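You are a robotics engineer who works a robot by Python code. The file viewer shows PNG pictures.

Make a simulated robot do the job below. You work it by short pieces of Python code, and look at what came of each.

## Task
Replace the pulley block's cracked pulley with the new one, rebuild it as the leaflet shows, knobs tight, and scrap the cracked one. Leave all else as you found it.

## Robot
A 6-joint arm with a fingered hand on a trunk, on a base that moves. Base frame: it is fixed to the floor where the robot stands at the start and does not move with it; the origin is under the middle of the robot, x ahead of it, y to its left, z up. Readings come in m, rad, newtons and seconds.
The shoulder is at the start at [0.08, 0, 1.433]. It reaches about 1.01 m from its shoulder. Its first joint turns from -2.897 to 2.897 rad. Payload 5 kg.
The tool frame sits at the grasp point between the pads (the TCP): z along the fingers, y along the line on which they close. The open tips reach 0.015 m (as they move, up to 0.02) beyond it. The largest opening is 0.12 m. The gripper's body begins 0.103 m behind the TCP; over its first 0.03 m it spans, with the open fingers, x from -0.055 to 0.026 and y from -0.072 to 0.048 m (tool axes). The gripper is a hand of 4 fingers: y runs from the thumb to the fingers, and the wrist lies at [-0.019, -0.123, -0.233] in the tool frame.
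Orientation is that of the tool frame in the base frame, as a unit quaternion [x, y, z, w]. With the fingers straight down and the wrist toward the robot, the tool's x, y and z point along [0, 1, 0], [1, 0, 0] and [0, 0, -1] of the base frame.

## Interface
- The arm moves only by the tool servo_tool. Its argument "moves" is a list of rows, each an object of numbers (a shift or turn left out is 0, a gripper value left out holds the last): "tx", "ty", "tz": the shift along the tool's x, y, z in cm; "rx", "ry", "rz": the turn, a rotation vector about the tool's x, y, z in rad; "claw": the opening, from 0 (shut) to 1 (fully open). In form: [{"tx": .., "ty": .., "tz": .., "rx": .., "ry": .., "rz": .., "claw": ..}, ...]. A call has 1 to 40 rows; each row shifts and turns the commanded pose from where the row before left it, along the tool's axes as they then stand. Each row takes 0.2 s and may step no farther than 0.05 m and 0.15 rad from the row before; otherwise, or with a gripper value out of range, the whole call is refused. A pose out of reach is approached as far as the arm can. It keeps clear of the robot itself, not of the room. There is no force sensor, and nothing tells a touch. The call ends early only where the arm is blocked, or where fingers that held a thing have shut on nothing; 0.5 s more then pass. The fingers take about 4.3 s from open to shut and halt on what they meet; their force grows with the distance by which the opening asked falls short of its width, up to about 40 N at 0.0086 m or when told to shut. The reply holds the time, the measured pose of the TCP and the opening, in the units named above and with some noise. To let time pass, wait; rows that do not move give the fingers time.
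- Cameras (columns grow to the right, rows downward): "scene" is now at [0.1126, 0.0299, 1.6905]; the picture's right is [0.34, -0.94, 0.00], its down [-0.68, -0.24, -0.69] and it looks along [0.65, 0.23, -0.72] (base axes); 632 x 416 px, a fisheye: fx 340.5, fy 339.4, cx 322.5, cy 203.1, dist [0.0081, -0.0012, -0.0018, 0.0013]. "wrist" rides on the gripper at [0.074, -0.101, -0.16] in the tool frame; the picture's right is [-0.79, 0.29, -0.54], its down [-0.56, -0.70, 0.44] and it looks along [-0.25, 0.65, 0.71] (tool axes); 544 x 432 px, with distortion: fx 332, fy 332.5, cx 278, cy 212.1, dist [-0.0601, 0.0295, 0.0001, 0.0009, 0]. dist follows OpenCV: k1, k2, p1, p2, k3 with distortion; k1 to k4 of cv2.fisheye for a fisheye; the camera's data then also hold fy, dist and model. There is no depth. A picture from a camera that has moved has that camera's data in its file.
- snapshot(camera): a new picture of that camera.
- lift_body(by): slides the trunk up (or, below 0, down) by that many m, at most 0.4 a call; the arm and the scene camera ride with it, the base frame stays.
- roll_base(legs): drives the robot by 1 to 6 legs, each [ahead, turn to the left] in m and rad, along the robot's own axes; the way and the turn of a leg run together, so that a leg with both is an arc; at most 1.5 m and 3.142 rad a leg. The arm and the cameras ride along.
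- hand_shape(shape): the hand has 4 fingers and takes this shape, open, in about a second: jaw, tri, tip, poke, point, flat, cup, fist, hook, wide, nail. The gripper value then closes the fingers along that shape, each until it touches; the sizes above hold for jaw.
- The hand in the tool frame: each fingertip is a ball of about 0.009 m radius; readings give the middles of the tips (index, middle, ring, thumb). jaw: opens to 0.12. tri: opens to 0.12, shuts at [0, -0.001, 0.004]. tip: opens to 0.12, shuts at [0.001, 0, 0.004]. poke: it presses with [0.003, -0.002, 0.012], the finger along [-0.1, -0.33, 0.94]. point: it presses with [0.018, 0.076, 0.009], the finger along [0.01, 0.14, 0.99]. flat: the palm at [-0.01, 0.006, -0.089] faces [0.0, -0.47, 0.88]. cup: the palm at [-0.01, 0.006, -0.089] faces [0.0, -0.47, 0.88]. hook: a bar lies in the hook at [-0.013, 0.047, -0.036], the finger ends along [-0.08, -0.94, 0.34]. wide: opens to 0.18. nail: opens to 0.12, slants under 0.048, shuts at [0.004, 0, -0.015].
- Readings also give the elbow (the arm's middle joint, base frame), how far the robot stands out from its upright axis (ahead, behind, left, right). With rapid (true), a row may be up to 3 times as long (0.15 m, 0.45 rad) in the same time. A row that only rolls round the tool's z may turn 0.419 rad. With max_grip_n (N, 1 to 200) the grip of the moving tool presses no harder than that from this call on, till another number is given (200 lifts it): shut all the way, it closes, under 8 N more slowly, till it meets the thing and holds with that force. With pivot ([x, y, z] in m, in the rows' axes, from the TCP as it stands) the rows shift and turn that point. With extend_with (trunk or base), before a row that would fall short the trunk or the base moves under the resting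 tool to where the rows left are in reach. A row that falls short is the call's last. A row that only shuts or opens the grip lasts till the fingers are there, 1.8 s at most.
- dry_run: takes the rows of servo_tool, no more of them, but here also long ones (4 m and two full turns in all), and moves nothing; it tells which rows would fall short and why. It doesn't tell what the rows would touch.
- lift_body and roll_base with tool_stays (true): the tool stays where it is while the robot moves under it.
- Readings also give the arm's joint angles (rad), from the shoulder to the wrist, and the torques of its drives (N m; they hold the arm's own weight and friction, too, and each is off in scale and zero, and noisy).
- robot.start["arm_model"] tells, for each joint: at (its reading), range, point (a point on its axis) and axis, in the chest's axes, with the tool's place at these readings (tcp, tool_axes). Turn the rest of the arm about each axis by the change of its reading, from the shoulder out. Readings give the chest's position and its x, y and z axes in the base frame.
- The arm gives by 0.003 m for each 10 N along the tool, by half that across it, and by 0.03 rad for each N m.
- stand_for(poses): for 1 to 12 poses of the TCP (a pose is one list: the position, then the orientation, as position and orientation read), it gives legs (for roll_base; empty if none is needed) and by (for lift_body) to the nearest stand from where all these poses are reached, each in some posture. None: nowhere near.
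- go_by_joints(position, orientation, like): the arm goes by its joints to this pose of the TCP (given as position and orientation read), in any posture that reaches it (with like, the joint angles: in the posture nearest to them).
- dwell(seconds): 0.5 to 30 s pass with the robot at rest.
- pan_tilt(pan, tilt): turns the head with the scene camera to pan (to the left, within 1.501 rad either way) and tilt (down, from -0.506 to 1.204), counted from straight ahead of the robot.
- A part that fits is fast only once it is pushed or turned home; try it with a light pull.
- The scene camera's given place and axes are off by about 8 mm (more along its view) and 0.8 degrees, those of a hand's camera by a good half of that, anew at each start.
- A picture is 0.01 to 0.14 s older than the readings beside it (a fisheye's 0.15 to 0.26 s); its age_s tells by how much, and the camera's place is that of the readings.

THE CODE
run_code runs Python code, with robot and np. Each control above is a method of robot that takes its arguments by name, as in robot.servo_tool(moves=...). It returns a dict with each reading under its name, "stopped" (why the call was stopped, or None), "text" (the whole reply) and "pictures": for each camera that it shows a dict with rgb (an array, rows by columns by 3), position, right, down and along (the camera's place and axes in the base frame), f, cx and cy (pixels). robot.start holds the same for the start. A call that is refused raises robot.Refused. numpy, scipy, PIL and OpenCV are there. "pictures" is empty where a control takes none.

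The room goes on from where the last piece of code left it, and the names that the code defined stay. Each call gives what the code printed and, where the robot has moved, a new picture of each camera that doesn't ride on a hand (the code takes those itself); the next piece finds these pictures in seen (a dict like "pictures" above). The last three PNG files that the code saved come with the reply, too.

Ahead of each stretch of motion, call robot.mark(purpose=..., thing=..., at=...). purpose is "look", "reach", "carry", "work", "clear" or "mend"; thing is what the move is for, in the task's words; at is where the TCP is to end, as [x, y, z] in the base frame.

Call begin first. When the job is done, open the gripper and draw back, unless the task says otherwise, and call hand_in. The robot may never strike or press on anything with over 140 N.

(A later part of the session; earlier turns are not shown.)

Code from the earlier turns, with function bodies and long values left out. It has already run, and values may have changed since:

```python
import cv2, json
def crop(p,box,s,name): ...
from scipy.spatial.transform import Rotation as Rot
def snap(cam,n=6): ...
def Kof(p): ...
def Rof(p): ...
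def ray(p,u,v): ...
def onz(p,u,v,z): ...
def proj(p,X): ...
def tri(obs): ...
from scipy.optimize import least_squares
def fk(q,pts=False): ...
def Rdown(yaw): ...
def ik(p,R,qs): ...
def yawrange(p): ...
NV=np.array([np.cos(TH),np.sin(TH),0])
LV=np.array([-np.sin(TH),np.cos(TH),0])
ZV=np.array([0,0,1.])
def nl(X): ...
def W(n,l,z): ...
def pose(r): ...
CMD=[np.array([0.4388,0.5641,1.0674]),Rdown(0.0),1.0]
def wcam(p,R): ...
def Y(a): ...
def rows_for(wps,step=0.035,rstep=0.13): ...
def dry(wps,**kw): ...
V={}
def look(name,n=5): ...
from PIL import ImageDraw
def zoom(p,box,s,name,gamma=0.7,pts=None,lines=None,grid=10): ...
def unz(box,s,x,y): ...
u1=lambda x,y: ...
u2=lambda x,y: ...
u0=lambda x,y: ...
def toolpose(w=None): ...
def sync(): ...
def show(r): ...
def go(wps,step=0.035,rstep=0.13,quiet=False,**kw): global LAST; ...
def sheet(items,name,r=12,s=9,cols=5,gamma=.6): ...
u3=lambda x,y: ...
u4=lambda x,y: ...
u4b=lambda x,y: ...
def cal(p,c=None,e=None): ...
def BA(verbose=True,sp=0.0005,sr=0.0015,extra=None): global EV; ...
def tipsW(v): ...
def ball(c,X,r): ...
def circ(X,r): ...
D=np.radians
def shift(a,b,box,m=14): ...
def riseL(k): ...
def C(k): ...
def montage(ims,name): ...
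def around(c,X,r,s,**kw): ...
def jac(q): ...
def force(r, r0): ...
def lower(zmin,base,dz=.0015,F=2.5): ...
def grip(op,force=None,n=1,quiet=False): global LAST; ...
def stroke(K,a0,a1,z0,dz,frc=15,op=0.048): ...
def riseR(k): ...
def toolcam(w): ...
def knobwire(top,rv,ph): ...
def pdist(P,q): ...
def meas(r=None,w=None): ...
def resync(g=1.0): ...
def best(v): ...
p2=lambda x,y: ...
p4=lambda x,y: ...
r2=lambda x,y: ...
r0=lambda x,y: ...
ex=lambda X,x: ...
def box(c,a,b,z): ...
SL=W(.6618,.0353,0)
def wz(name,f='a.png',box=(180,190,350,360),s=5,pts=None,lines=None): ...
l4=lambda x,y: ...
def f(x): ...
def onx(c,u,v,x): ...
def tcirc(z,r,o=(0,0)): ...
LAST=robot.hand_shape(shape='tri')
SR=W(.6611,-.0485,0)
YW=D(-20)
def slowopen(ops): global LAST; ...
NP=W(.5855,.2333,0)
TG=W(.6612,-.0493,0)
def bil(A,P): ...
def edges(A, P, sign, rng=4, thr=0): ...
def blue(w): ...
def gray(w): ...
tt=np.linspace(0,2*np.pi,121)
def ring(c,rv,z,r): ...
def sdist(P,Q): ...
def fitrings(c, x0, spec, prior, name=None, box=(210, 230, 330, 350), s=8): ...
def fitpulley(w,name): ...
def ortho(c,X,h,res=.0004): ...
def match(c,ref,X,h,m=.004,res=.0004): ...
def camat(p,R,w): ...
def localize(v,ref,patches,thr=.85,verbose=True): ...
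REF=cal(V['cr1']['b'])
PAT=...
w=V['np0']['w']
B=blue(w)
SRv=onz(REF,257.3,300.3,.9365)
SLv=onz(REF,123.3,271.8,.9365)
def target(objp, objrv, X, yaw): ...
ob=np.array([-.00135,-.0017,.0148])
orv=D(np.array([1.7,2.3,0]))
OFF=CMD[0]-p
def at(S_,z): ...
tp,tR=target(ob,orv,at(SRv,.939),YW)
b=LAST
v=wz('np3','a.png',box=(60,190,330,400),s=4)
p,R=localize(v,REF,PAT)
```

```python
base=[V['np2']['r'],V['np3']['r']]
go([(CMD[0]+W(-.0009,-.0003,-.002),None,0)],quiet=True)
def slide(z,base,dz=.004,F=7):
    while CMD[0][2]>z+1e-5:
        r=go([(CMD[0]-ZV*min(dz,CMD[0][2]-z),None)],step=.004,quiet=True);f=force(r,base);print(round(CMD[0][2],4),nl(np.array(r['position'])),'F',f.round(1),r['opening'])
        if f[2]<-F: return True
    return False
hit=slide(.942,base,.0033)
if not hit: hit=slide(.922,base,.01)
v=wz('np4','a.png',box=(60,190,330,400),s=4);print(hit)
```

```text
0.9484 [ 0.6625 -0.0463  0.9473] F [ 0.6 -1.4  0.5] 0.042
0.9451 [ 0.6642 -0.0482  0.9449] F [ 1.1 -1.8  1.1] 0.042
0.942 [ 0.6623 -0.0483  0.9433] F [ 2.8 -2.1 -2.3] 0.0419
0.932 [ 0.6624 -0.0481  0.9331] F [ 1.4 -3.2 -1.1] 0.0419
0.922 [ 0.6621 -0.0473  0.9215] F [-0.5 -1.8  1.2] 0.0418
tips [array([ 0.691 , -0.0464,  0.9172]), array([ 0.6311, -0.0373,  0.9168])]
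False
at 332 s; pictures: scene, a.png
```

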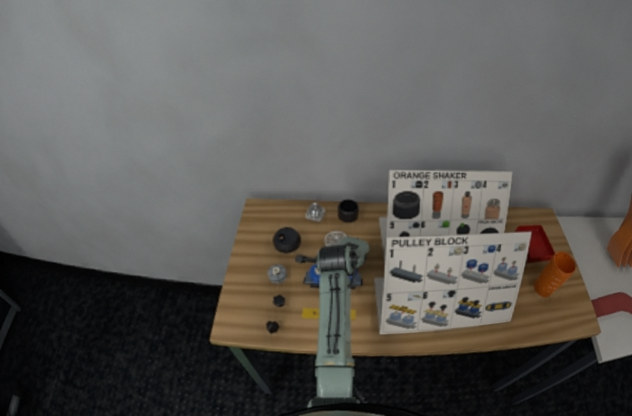

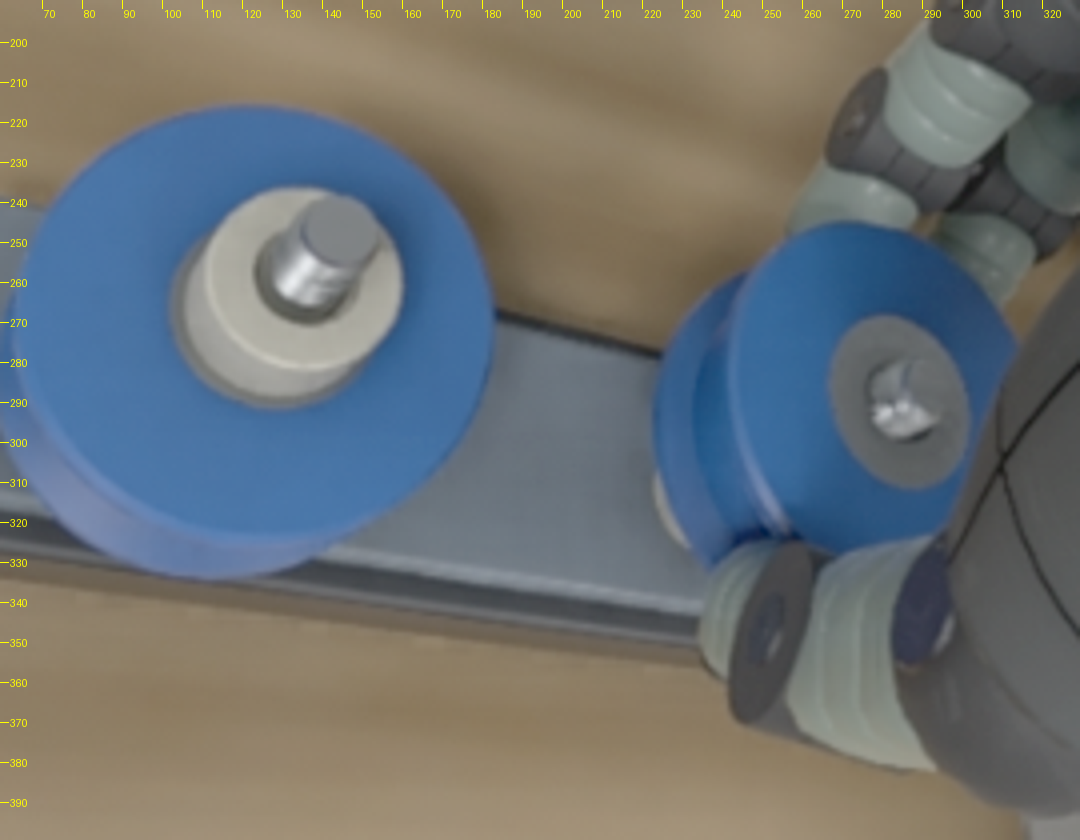

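```python
go([(at(CMD[0],.904),None,0)],step=.007);print(force(LAST,base))
print(slide(.8995,base,.0022,3.5))
robot.mark(purpose='clear',thing='new pulley',at=(SR+ZV*.96).tolist())
slowopen([.049,.056,.071])
v=wz('np5','a.png',box=(60,190,330,400),s=4,lines=[circ(at(SRv,.9113),.0285),circ(at(SLv,.9113),.0285),circ(at(SRv,.9113),.0127),circ(at(SLv,.9113),.0127)])
c=cal(V['cr8']['b']);c2=cal(V['cr7']['b'])
print(tri([(c,256.2,301.3),(c2,289.7,285.3)]));
for cc,q in [(c,(256.2,301.3)),(c2,(289.7,285.3))]:print(nl(onz(cc,*q,.8865)))
SP=onz(c,256.2,301.3,.8865)
montage([around(cc,SP-ZV*.005,30,9,lines=[circ(SP,.0115),circ(SP,.0052),circ(SP-ZV*.012,.0115)]) for cc in (c,c2)],'b.png')
```

```text
t 332.6 stop None nlz [ 0.6617 -0.0489  0.9047] err mm [ 0.5 -0.1  0.7] roterr [-0.001 -0.001  0.003] open 0.0419 
   tips [0.0117, 0.0266, 0.0046] [-0.0001, -0.0329, 0.0037] tq [2.04, 16.77, 0.06, 12.39, -1.13, 1.32, 0.01] q [-0.321, 0.197, 0.0, 1.508, -0.291, -1.089, 0.407]
[-1.0905 -2.8066  1.6321]
0.9018 [ 0.6624 -0.0473  0.9038] F [ 1.  -2.9 -3.2] 0.0418
0.8996 [ 0.6625 -0.0473  0.9035] F [ 2.1 -3.5 -7.5] 0.0419
True
t 335.6 stop None nlz [ 0.6615 -0.0487  0.8994] err mm [ 0.3  0.  -0.2] roterr [-0.002 -0.003  0.003] open 0.0692 
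   tips [0.0109, 0.0442, 0.0054] [0.0003, -0.0459, 0.0035] tq [-0.15, 15.72, 0.56, 12.19, -0.36, 1.32, 0.02] q [-0.321, 0.197, 0.0, 1.494, -0.295, -1.075, 0.412]
tips [array([ 0.7068, -0.0537,  0.8951]), array([ 0.6185, -0.0331,  0.8944])]
(array([0.5943, 0.3622, 0.884 ]), [array([0.1, 0.1]), array([-0.1, -0.1])])
[0.6736 0.1715 0.8865]
[0.6731 0.1716 0.8865]
at 336 s; pictures: scene, a.png, b.png
```

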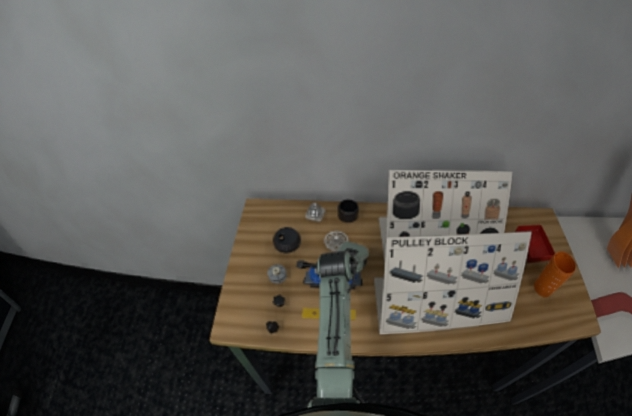

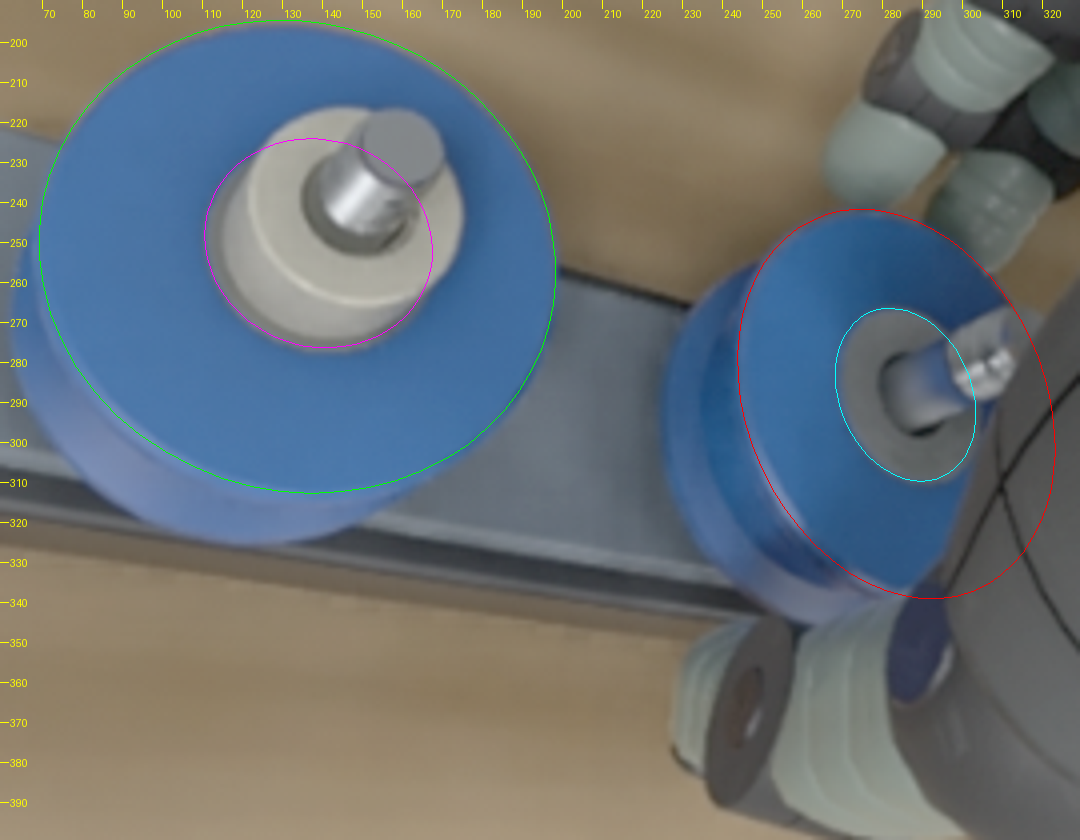

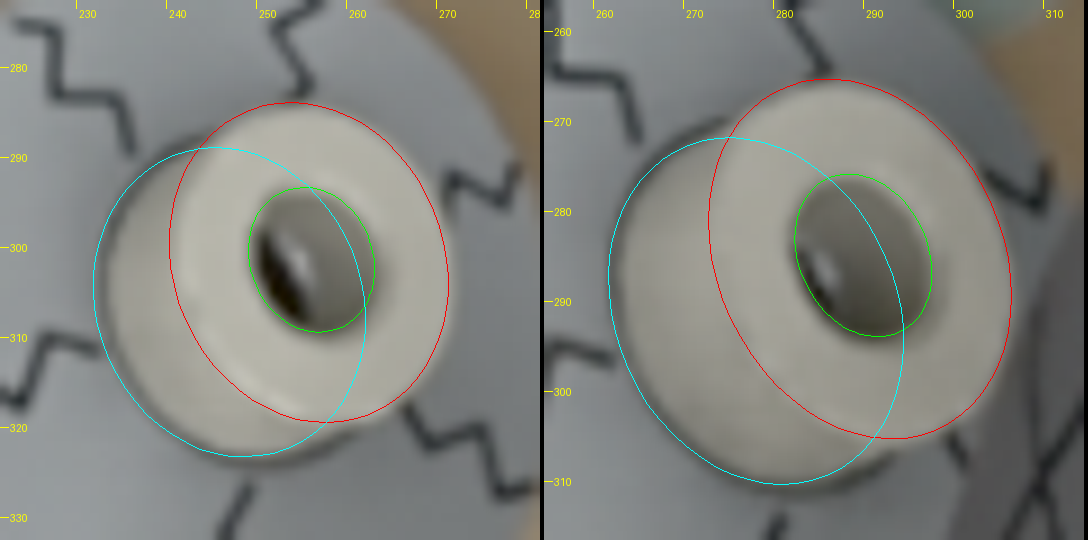

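```python
go([(at(CMD[0],.958),Y(YW),.071,.02)],quiet=True)
v=wz('np6','c.png',box=(60,190,330,400),s=4)
SPT=W(.6748,.1715,0)
robot.mark(purpose='reach',thing='upper spacer',at=(SPT+ZV*.8905).tolist())
go([(W(.663,-.03,.968),Y(D(-18)),.066),(W(.67,.11,.965),Y(D(-5)),.045),(W(.674,.16,.94),Y(0),.04),(SPT+ZV*.912,Y(0),.034,.016)]);resync(.6);b=LAST
v=wz('sp0','a.png',box=(200,210,340,370),s=6,lines=[circ(SP,.0115),circ(SP,.0052)]);print(LAST['fingertips'])
```

```text
tips [array([ 0.7068, -0.0539,  0.9544]), array([ 0.6184, -0.0333,  0.9559])]
t 339.0 stop None nlz [0.6754 0.171  0.9122] err mm [ 0.6 -0.5  0.2] roterr [0.    0.001 0.004] open 0.0366 
   tips [0.0116, 0.0248, 0.0037] [0.0007, -0.0243, 0.0017] tq [1.99, 19.02, -0.13, 11.28, -0.29, 1.4, 0.0] q [-0.651, 0.319, 0.0, 1.368, -0.234, -1.082, 0.396]
resync [ 0.7 -0.5  0.5] [ 0.0012 -0.0004  0.0022]
tips [array([0.7002, 0.1827, 0.9085]), array([0.6511, 0.1716, 0.9105])]
[[0.0116, 0.0248, 0.0037], [-0.0109, 0.0261, 0.0039], [-0.0323, -0.0085, -0.0686], [0.0007, -0.0243, 0.0017]]
at 339 s; pictures: scene, c.png, a.png
```

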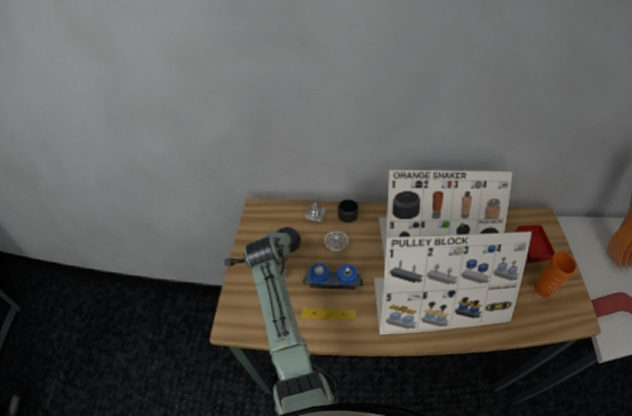

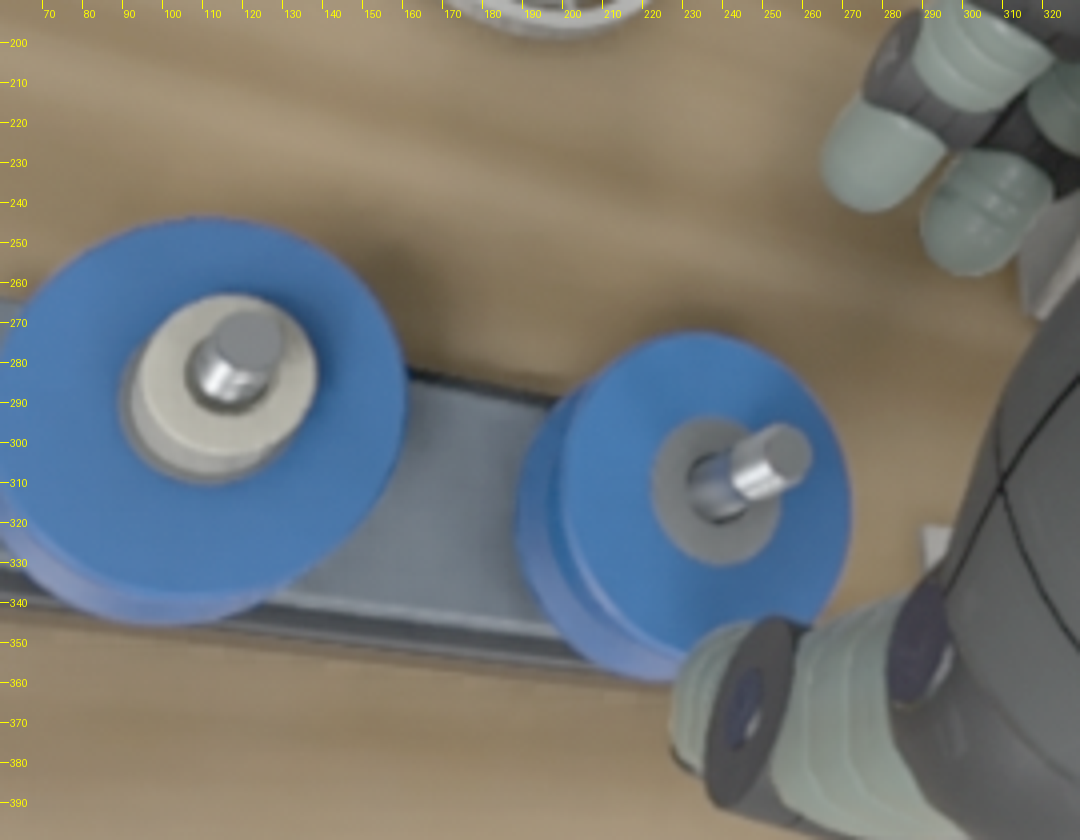

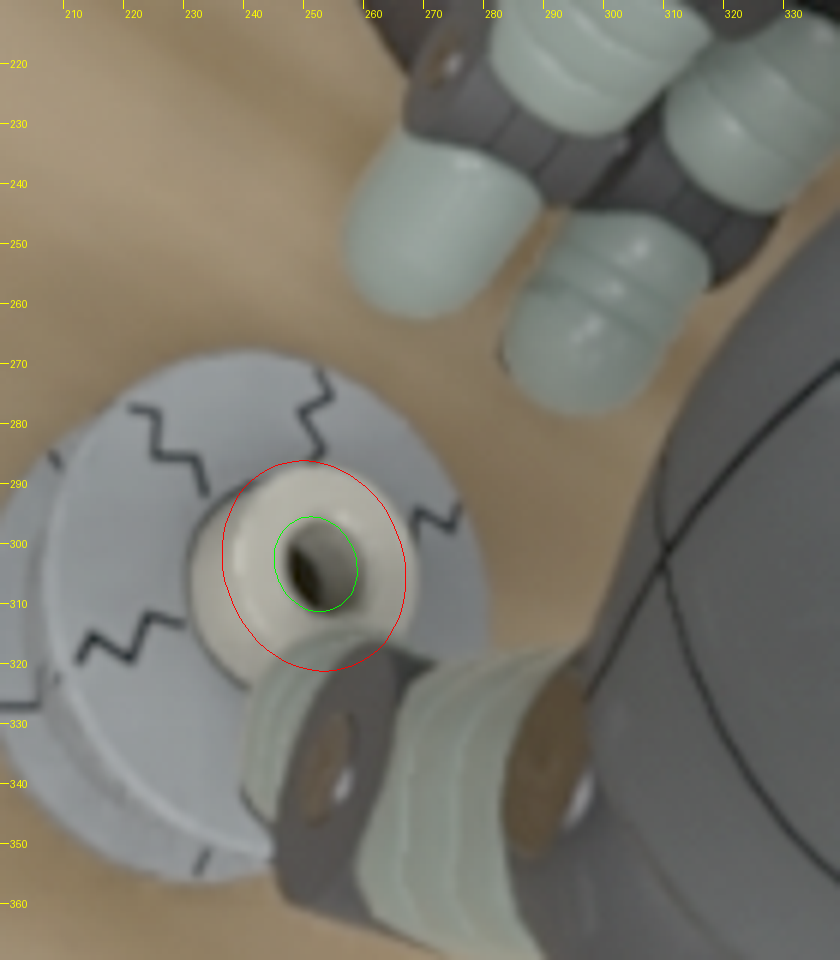

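```python
SPT=W(.6748,.1707,0)
go([(SPT+ZV*.8915,None,.034,.009)]);print(force(LAST,b),nl(meas()[0]));b2=LAST
print(lower(.8875,[b,b2],dz=.0013,F=2.2))
v=wz('sp1','a.png',box=(200,210,340,370),s=6,lines=[circ(SP,.0115),circ(SP,.0052)]);print(LAST['fingertips'],nl(meas()[0]))
```

```text
t 340.1 stop None nlz [0.6757 0.1715 0.8911] err mm [ 0.9  0.8 -0.4] roterr [0.002 0.001 0.002] open 0.0356 
   tips [0.0122, 0.0268, 0.0046] [0.0001, -0.0286, 0.0035] tq [0.66, 20.13, -0.21, 12.1, -0.49, 1.5, 0.08] q [-0.651, 0.321, 0.0, 1.304, -0.243, -1.021, 0.414]
[-0.8155 -0.1184  2.549 ] [0.675  0.1714 0.8909]
0.8902 [0.6751 0.1714 0.8876] F [-0.3  0.5  0. ] 0.0356
0.8889 [0.6756 0.1712 0.8902] F [-0.4  0.9 -0.8] 0.0356
0.8876 [0.6755 0.1704 0.8892] F [-0.3  0.3 -2.6] 0.0356
True
tips [array([0.7026, 0.1826, 0.8841]), array([0.6472, 0.1705, 0.8851])]
[[0.0122, 0.0268, 0.0046], [-0.011, 0.0265, 0.0051], [-0.0333, -0.0081, -0.0662], [0.0001, -0.0286, 0.0035]] [0.6758 0.1702 0.8888]
at 342 s; pictures: scene, a.png
```

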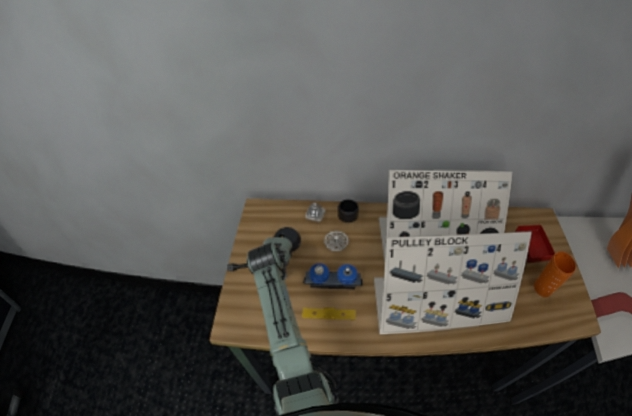

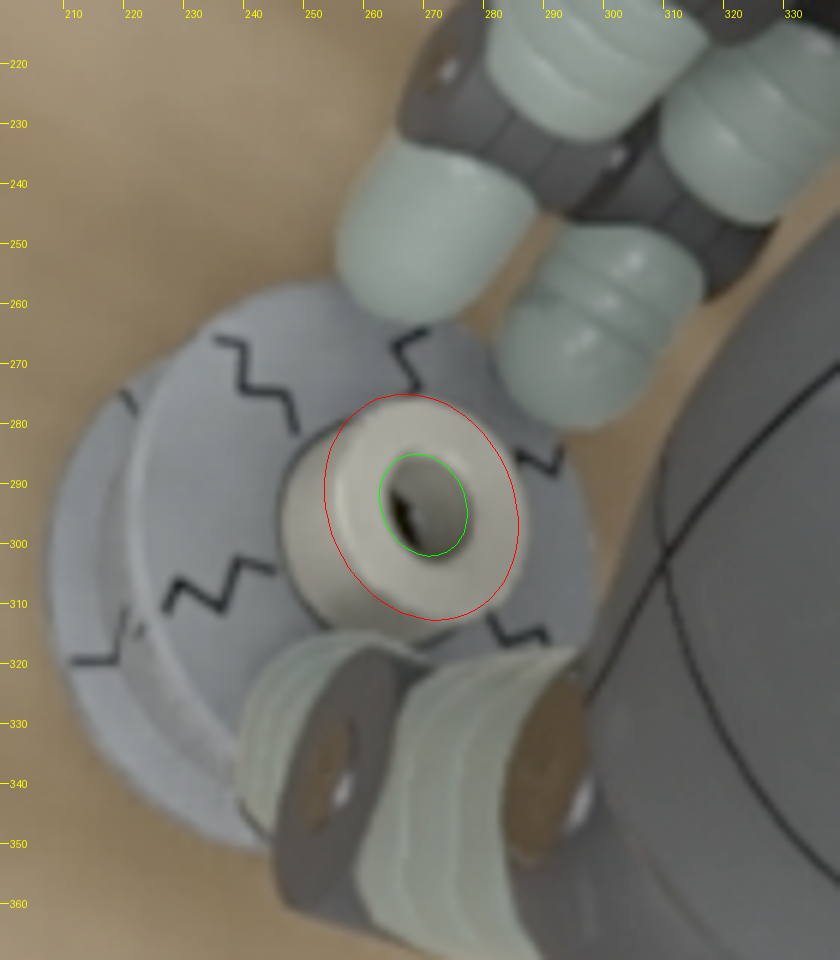

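```python
go([(CMD[0]+ZV*.0008,None,.028)],quiet=True,max_grip_n=6)
grip(0,6,n=2);print(LAST['fingertips'],force(LAST,[b,b2]))
v=wz('sp2','a.png',box=(200,210,340,370),s=6)
robot.mark(purpose='carry',thing='upper spacer',at=(SR+ZV*.927).tolist())
go([(CMD[0]+ZV*.007,None,0,.004)])
v=wz('sp3','b.png',box=(200,210,340,370),s=6);print(LAST['fingertips'])
```

```text
t 344.1 stop None nlz [0.6749 0.1706 0.8894] err mm [ 0.1 -0.1  1. ] roterr [ 0.003 -0.002  0.001] open 0.0124 
   tips [0.0109, 0.0155, 0.0052] [0.0001, -0.018, 0.004] tq [0.41, 17.5, 0.65, 9.85, -0.18, 0.93, 0.03] q [-0.649, 0.321, 0.0, 1.3, -0.243, -1.016, 0.412]
[[0.0109, 0.0155, 0.0052], [-0.0108, 0.0151, 0.0057], [-0.0338, -0.0079, -0.0741], [0.0001, -0.018, 0.004]] [-0.7639  0.5791 -3.2211]
tips [array([0.6904, 0.1815, 0.8842]), array([0.6569, 0.1706, 0.8853])]
t 345.0 stop None nlz [0.6742 0.1704 0.896 ] err mm [-0.6 -0.3  0.6] roterr [-0. -0.  0.] open 0.0124 
   tips [0.0109, 0.0155, 0.0052] [0.0001, -0.018, 0.004] tq [1.35, 18.94, -0.03, 11.43, -0.21, 1.15, 0.06] q [-0.651, 0.323, 0.0, 1.316, -0.241, -1.033, 0.408]
tips [array([0.6897, 0.1813, 0.8908]), array([0.6562, 0.1705, 0.892 ])]
[[0.0109, 0.0155, 0.0052], [-0.0113, 0.0145, 0.0036], [-0.0334, -0.0041, -0.0788], [0.0001, -0.018, 0.004]]
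at 345 s; pictures: scene, a.png, b.png
```

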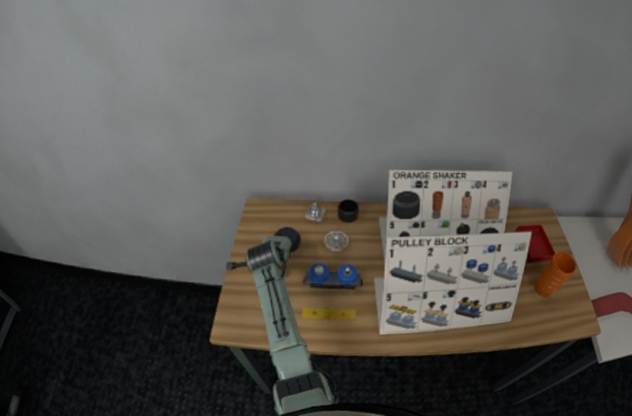

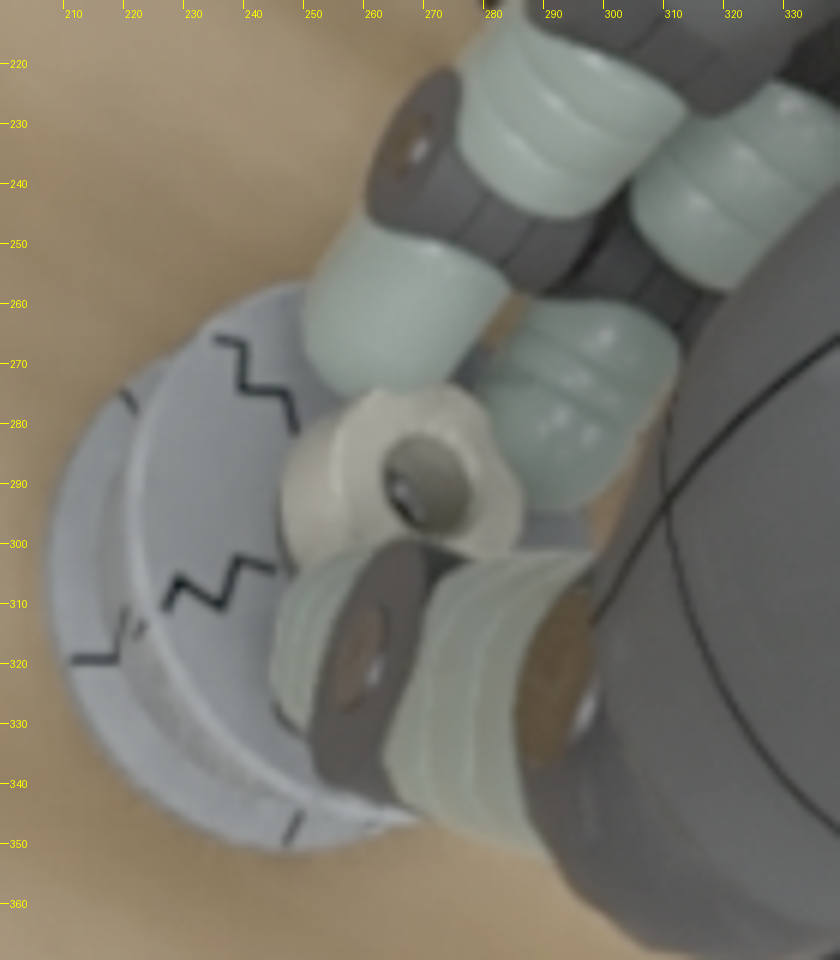

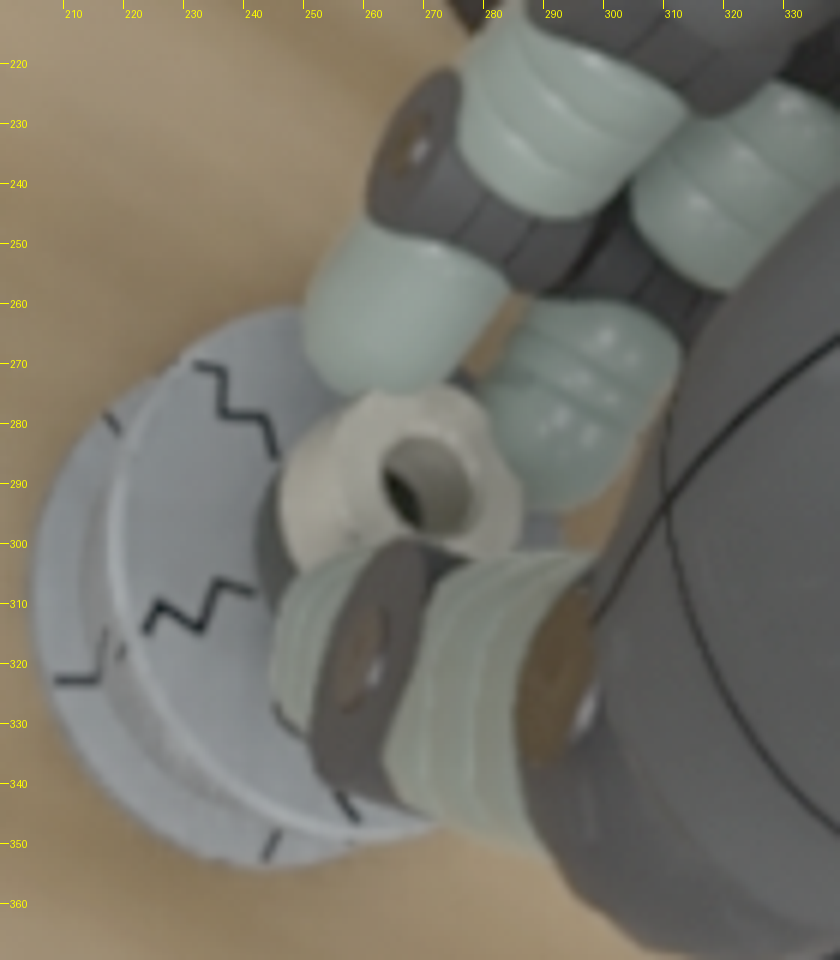

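```python
tc=toolcam(V['sp3']['w']);top=onz(tc,270.7,290.3,.0029);print(top)
ob=top+[0,0,.012];tp,tR=target(ob,np.zeros(3),at(SRv,.9425),YW)
go([(SPT+ZV*.925,None,0,.015),(W(.673,.145,.958),Y(D(-3)),0,.025),(W(.668,.08,.97),Y(D(-9)),0,.03),(tp+W(.0,.015,.011),Y(D(-19)),0,.03),(tp+ZV*.006,tR,0,.012),(tp,tR,0,.006)])
v=wz('sp4','a.png',box=(60,190,330,400),s=4)
p6,R6=localize(V['np6'],REF,PAT);REF2=camat(p6,R6,V['np6']['w'])
montage([around(REF2,SRv,18,14,lines=[circ(SRv,.0045),circ(at(SRv,.9113),.0127)]),zoom(v['w'],(242,268,292,308),12,None,.7)],'b.png')
PAT2=PAT[:3]+[PAT[4],(at(SRv,.9113)+NV*.014+LV*.024,.008)]
p,R=localize(v,REF2,PAT2);print('off',np.round(nl(p+R@ob-SRv)*1e3,2),'in-hand shift',shift(V['sp3']['w'],v['w'],(258,278,282,300),5))
```

```text
[0.0013 0.0003 0.0029]
t 348.1 stop None nlz [ 0.6586 -0.0493  0.9581] err mm [-0.9  0.2  0.7] roterr [-0.001 -0.002  0.002] open 0.0124 
   tips [0.0109, 0.0155, 0.0052] [0.0001, -0.018, 0.004] tq [-0.31, 16.47, -0.31, 11.44, -0.35, 1.42, 0.1] q [-0.297, 0.213, 0.0, 1.653, -0.216, -1.255, 0.347]
tips [array([ 0.6769, -0.0443,  0.9529]), array([ 0.6417, -0.0431,  0.954 ])]
 loc [0.99, 1.0, 1.0, 0.22, 0.97, 0.0] corr mm [-0.94  0.63 -0.8 ] res px 0.38
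 loc [0.99, 0.98, 1.0, 0.96, 0.99] corr mm [-0.34  0.08  0.07] res px 0.47
off [-0.9   0.71  6.  ] in-hand shift [ 0.3679 -0.6552]
at 348 s; pictures: scene, a.png, b.png
```

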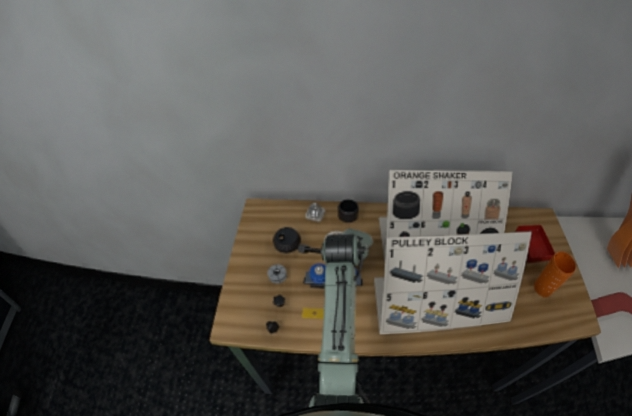

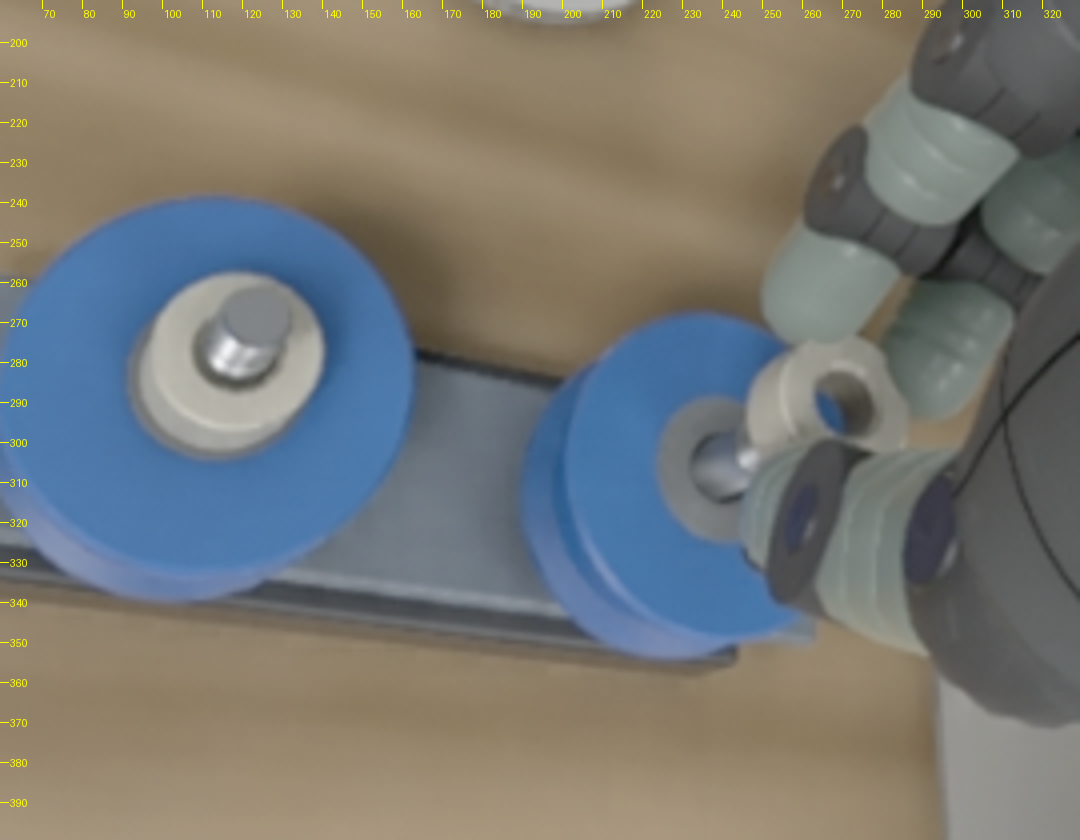

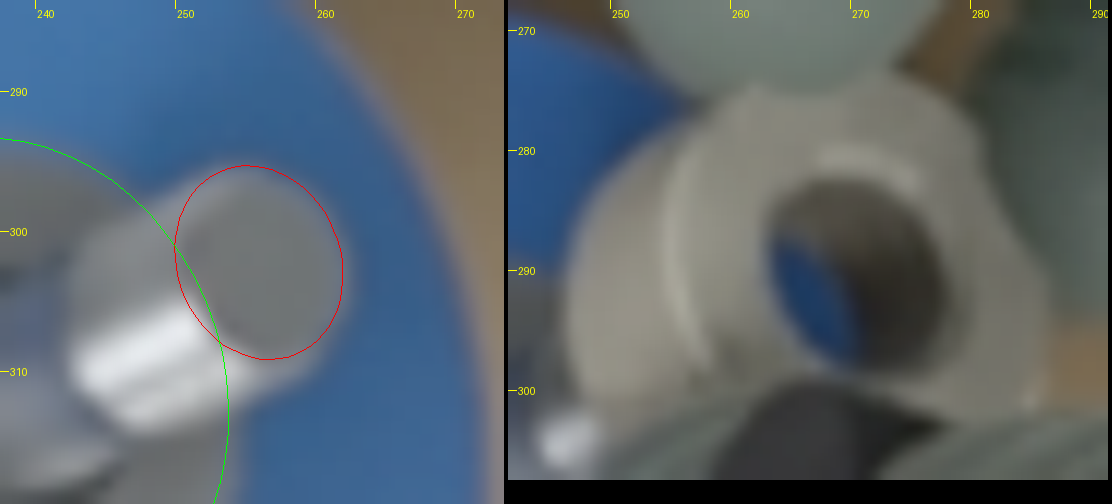

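```python
base=[LAST]
go([(CMD[0]+W(.0007,-.0008,-.0045),None,0)],step=.0025,quiet=True);base.append(LAST)
v=wz('sp5','a.png',box=(200,240,320,360),s=7);p,R=localize(v,REF2,PAT2);d=p+R@ob-SRv;print('off',np.round(nl(d)*1e3,2))
go([(CMD[0]-np.array([d[0]*.7,d[1]*.7,.003]),None,0)],step=.002,quiet=True);print(force(LAST,base))
hit=slide(.943,base,.0035,4)
v=wz('sp6','b.png',box=(200,240,320,360),s=7);print(hit)
```

```text
tips [array([ 0.6782, -0.0451,  0.9479]), array([ 0.643 , -0.0439,  0.949 ])]
 loc [0.99, 0.99, 1.0, 0.96, 0.98] corr mm [-1.05  0.49  0.02] res px 0.98
off [-0.55 -0.59  1.68]
[-1.6112 -0.1309  1.9703]
0.9464 [ 0.6599 -0.0496  0.9482] F [ 1.7 -0.9 -1.5] 0.0124
0.943 [ 0.6592 -0.0484  0.9433] F [-0.2 -1.   2.3] 0.0124
tips [array([ 0.6792, -0.0436,  0.9382]), array([ 0.6442, -0.0415,  0.9386])]
False
at 351 s; pictures: scene, a.png, b.png
```

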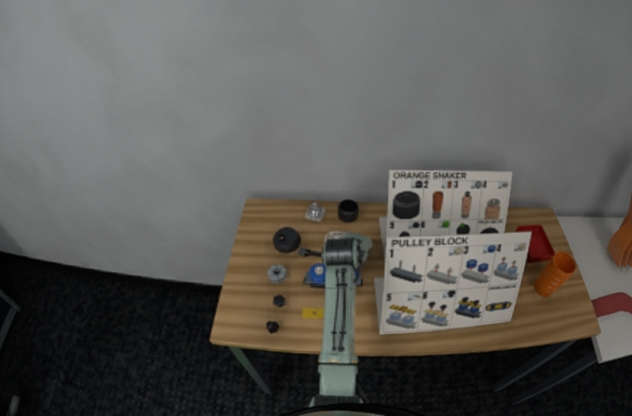

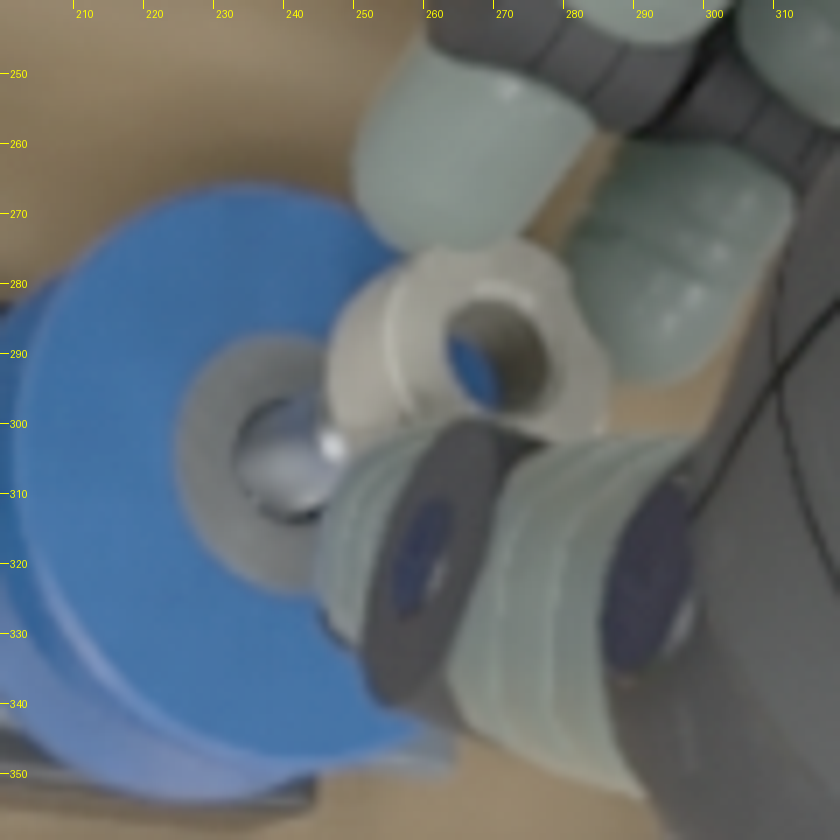

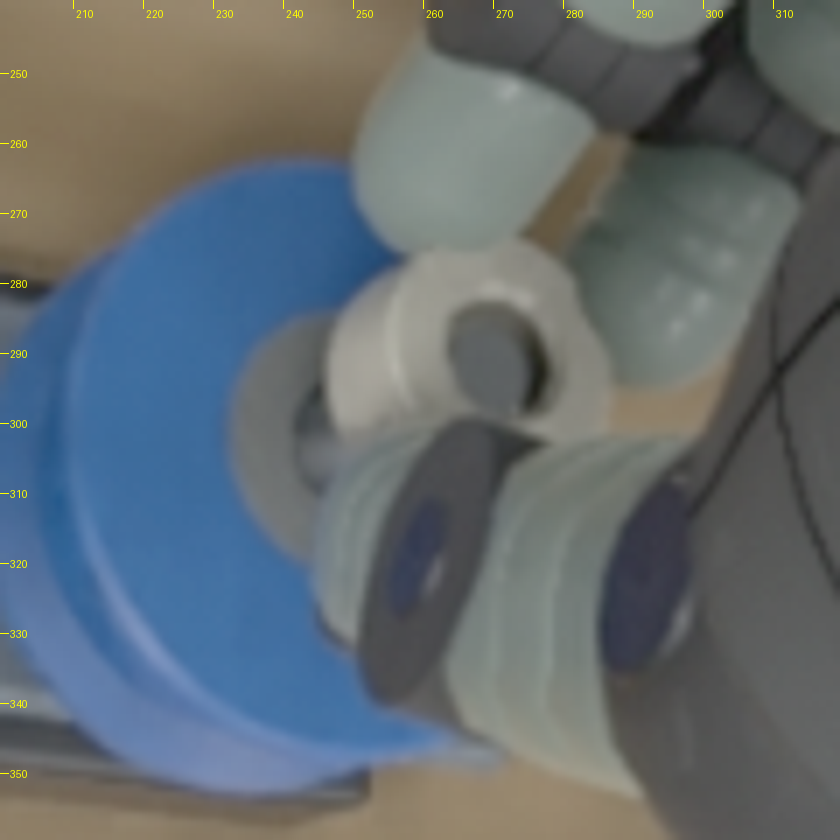

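```python
go([(at(CMD[0],.9283),None,0)],step=.005);print(force(LAST,base))
robot.mark(purpose='clear',thing='upper spacer',at=(SR+ZV*.96).tolist())
slowopen([.018,.026,.04])
v=wz('sp7','a.png',box=(60,190,330,400),s=4,lines=[circ(at(SRv,.923),.0115),circ(at(SLv,.923),.0115)])
c=cal(V['cr0']['b']);h1=onz(c,94.7,374.2,.8546);h2=onz(c,203,398.3,.8546);print(nl(h1),nl(h2),np.linalg.norm(h1-h2))
c5=cal(V['pl5']['b']);print(nl(onz(c5,187.7,276.6,.8546)),nl(onz(cal(V['pl4']['b']),206.5,257.8,.8546)))
```

```text
t 351.7 stop None nlz [ 0.6598 -0.0496  0.9279] err mm [-0.8  0.3 -0.4] roterr [ 0.    -0.001  0.003] open 0.0122 
   tips [0.011, 0.0156, 0.0045] [0.0004, -0.0171, 0.0044] tq [0.51, 17.67, 0.21, 11.41, -0.87, 1.61, 0.07] q [-0.293, 0.206, 0.0, 1.578, -0.22, -1.175, 0.361]
[ 0.3504 -1.7495  1.4517]
t 353.6 stop None nlz [ 0.6611 -0.0504  0.9276] err mm [ 0.5 -0.5 -0.7] roterr [-0.002 -0.001  0.001] open 0.0391 
   tips [0.0122, 0.0287, 0.0049] [0.0006, -0.0305, 0.0031] tq [-0.06, 17.26, 0.02, 11.89, -0.36, 1.31, -0.05] q [-0.295, 0.208, 0.0, 1.576, -0.222, -1.173, 0.363]
tips [array([ 0.6922, -0.0487,  0.9228]), array([ 0.6326, -0.0395,  0.9245])]
[0.5492 0.0432 0.8546] [ 0.5484 -0.0403  0.8546] 0.08350026968925192
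[0.5494 0.0443 0.8546] [0.5486 0.0445 0.8546]
at 354 s; pictures: scene, a.png
```

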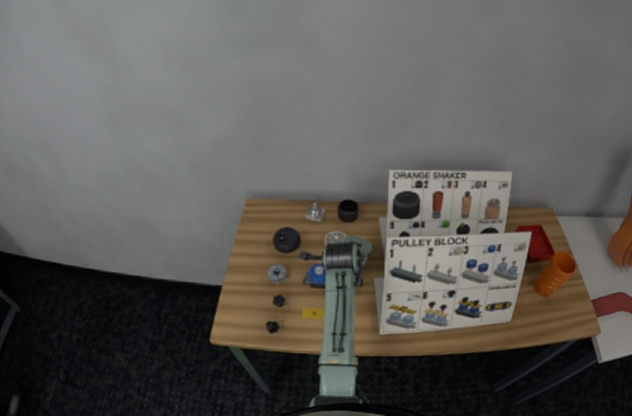

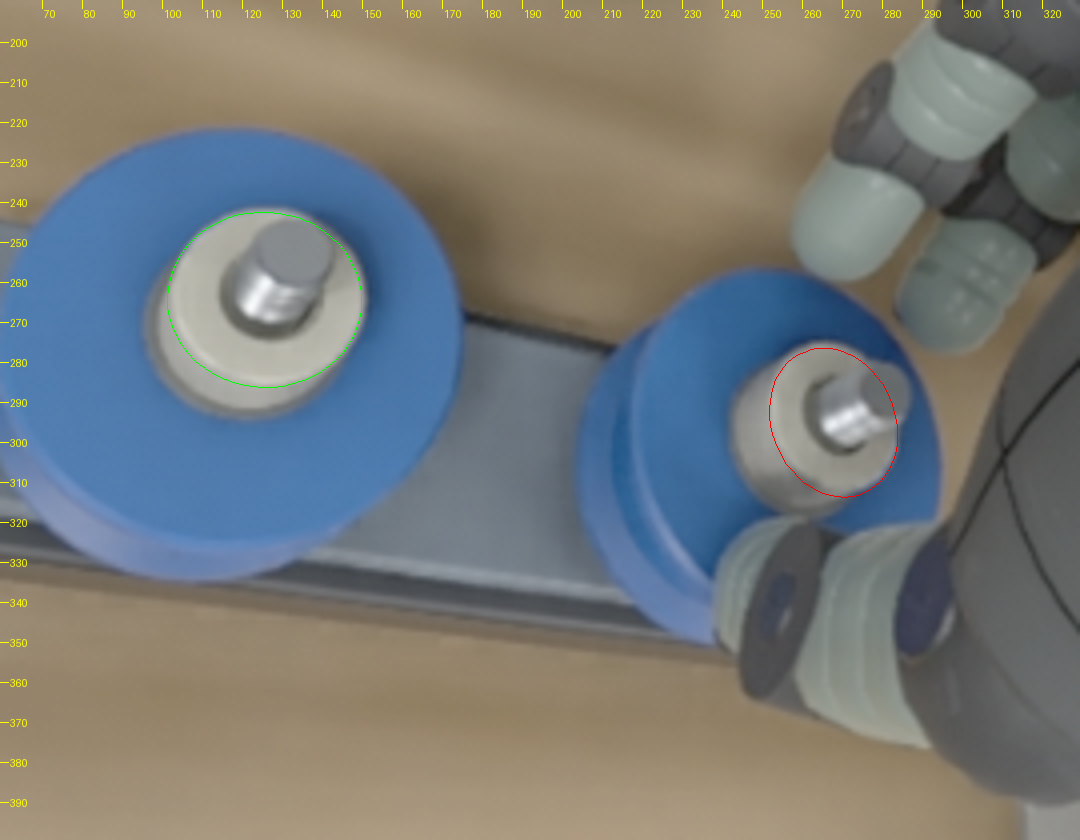

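```python
PPT=W(.5495,.002,0)
go([(at(CMD[0],.958),None,.04,.016)],quiet=True);v=wz('sp8','c.png',box=(60,190,330,400),s=4)
robot.mark(purpose='reach',thing='top plate of the pulley block',at=(PPT+ZV*.867).tolist())
go([(W(.64,-.04,.966),Y(D(-17)),.042,.025),(W(.58,-.012,.96),Y(D(-6)),.045),(PPT+ZV*.92,Y(D(-.55)),.045),(PPT+ZV*.885,Y(D(-.55)),.045,.02)]);resync(.6);b=LAST
go([(PPT+ZV*.8672,None,.044,.009)]);print(force(LAST,b),nl(meas()[0]))
v=wz('pm0','a.png',box=(90,190,330,370),s=4.5)
grip(0,12);print(LAST['fingertips'],force(LAST,b))
v=wz('pm1','b.png',box=(90,190,330,370),s=4.5)
```

```text
tips [array([ 0.6926, -0.0487,  0.9534]), array([ 0.633 , -0.0395,  0.9549])]
t 356.2 stop None nlz [0.55   0.0016 0.8854] err mm [ 0.5 -0.4  0.4] roterr [ 0.002 -0.006  0.002] open 0.0446 
   tips [0.0116, 0.0303, 0.0045] [0.0002, -0.0322, 0.0026] tq [-0.01, 9.0, 0.29, 11.94, 0.14, 1.51, 0.1] q [-0.316, -0.075, 0.0, 1.784, -0.012, -1.058, 0.026]
resync [1.  0.1 0.3] [ 0.0032 -0.0054  0.0028]
t 357.1 stop None nlz [0.5487 0.0014 0.8671] err mm [-0.8 -0.6 -0.1] roterr [-0.    -0.002  0.003] open 0.0446 
   tips [0.0116, 0.0303, 0.0045] [0.0002, -0.0322, 0.0026] tq [0.97, 10.76, 0.09, 11.53, 0.12, 1.34, 0.18] q [-0.319, -0.079, 0.0, 1.735, -0.016, -1.005, 0.031]
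[ 0.6043 -0.262  -0.3168] [0.5486 0.0026 0.8666]
tips [array([0.5791, 0.0128, 0.8628]), array([0.5165, 0.0017, 0.8644])]
t 358.8 stop None nlz [0.5489 0.0013 0.8673] err mm [-0.6 -0.7  0.1] roterr [-0.    -0.003  0.003] open 0.0282 
   tips [0.0107, 0.0219, 0.0047] [-0.0001, -0.0235, 0.0024] tq [0.2, 10.14, -0.44, 12.05, 0.11, 1.55, 0.2] q [-0.319, -0.079, 0.0, 1.735, -0.016, -1.005, 0.031]
[[0.0107, 0.0219, 0.0047], [-0.0111, 0.0215, 0.0048], [-0.033, -0.0094, -0.0722], [-0.0001, -0.0235, 0.0024]] [ 0.5682 -0.0663  0.2837]
tips [array([0.5709, 0.0119, 0.8627]), array([0.5254, 0.0014, 0.8647])]
at 359 s; pictures: scene, c.png, a.png, b.png
```

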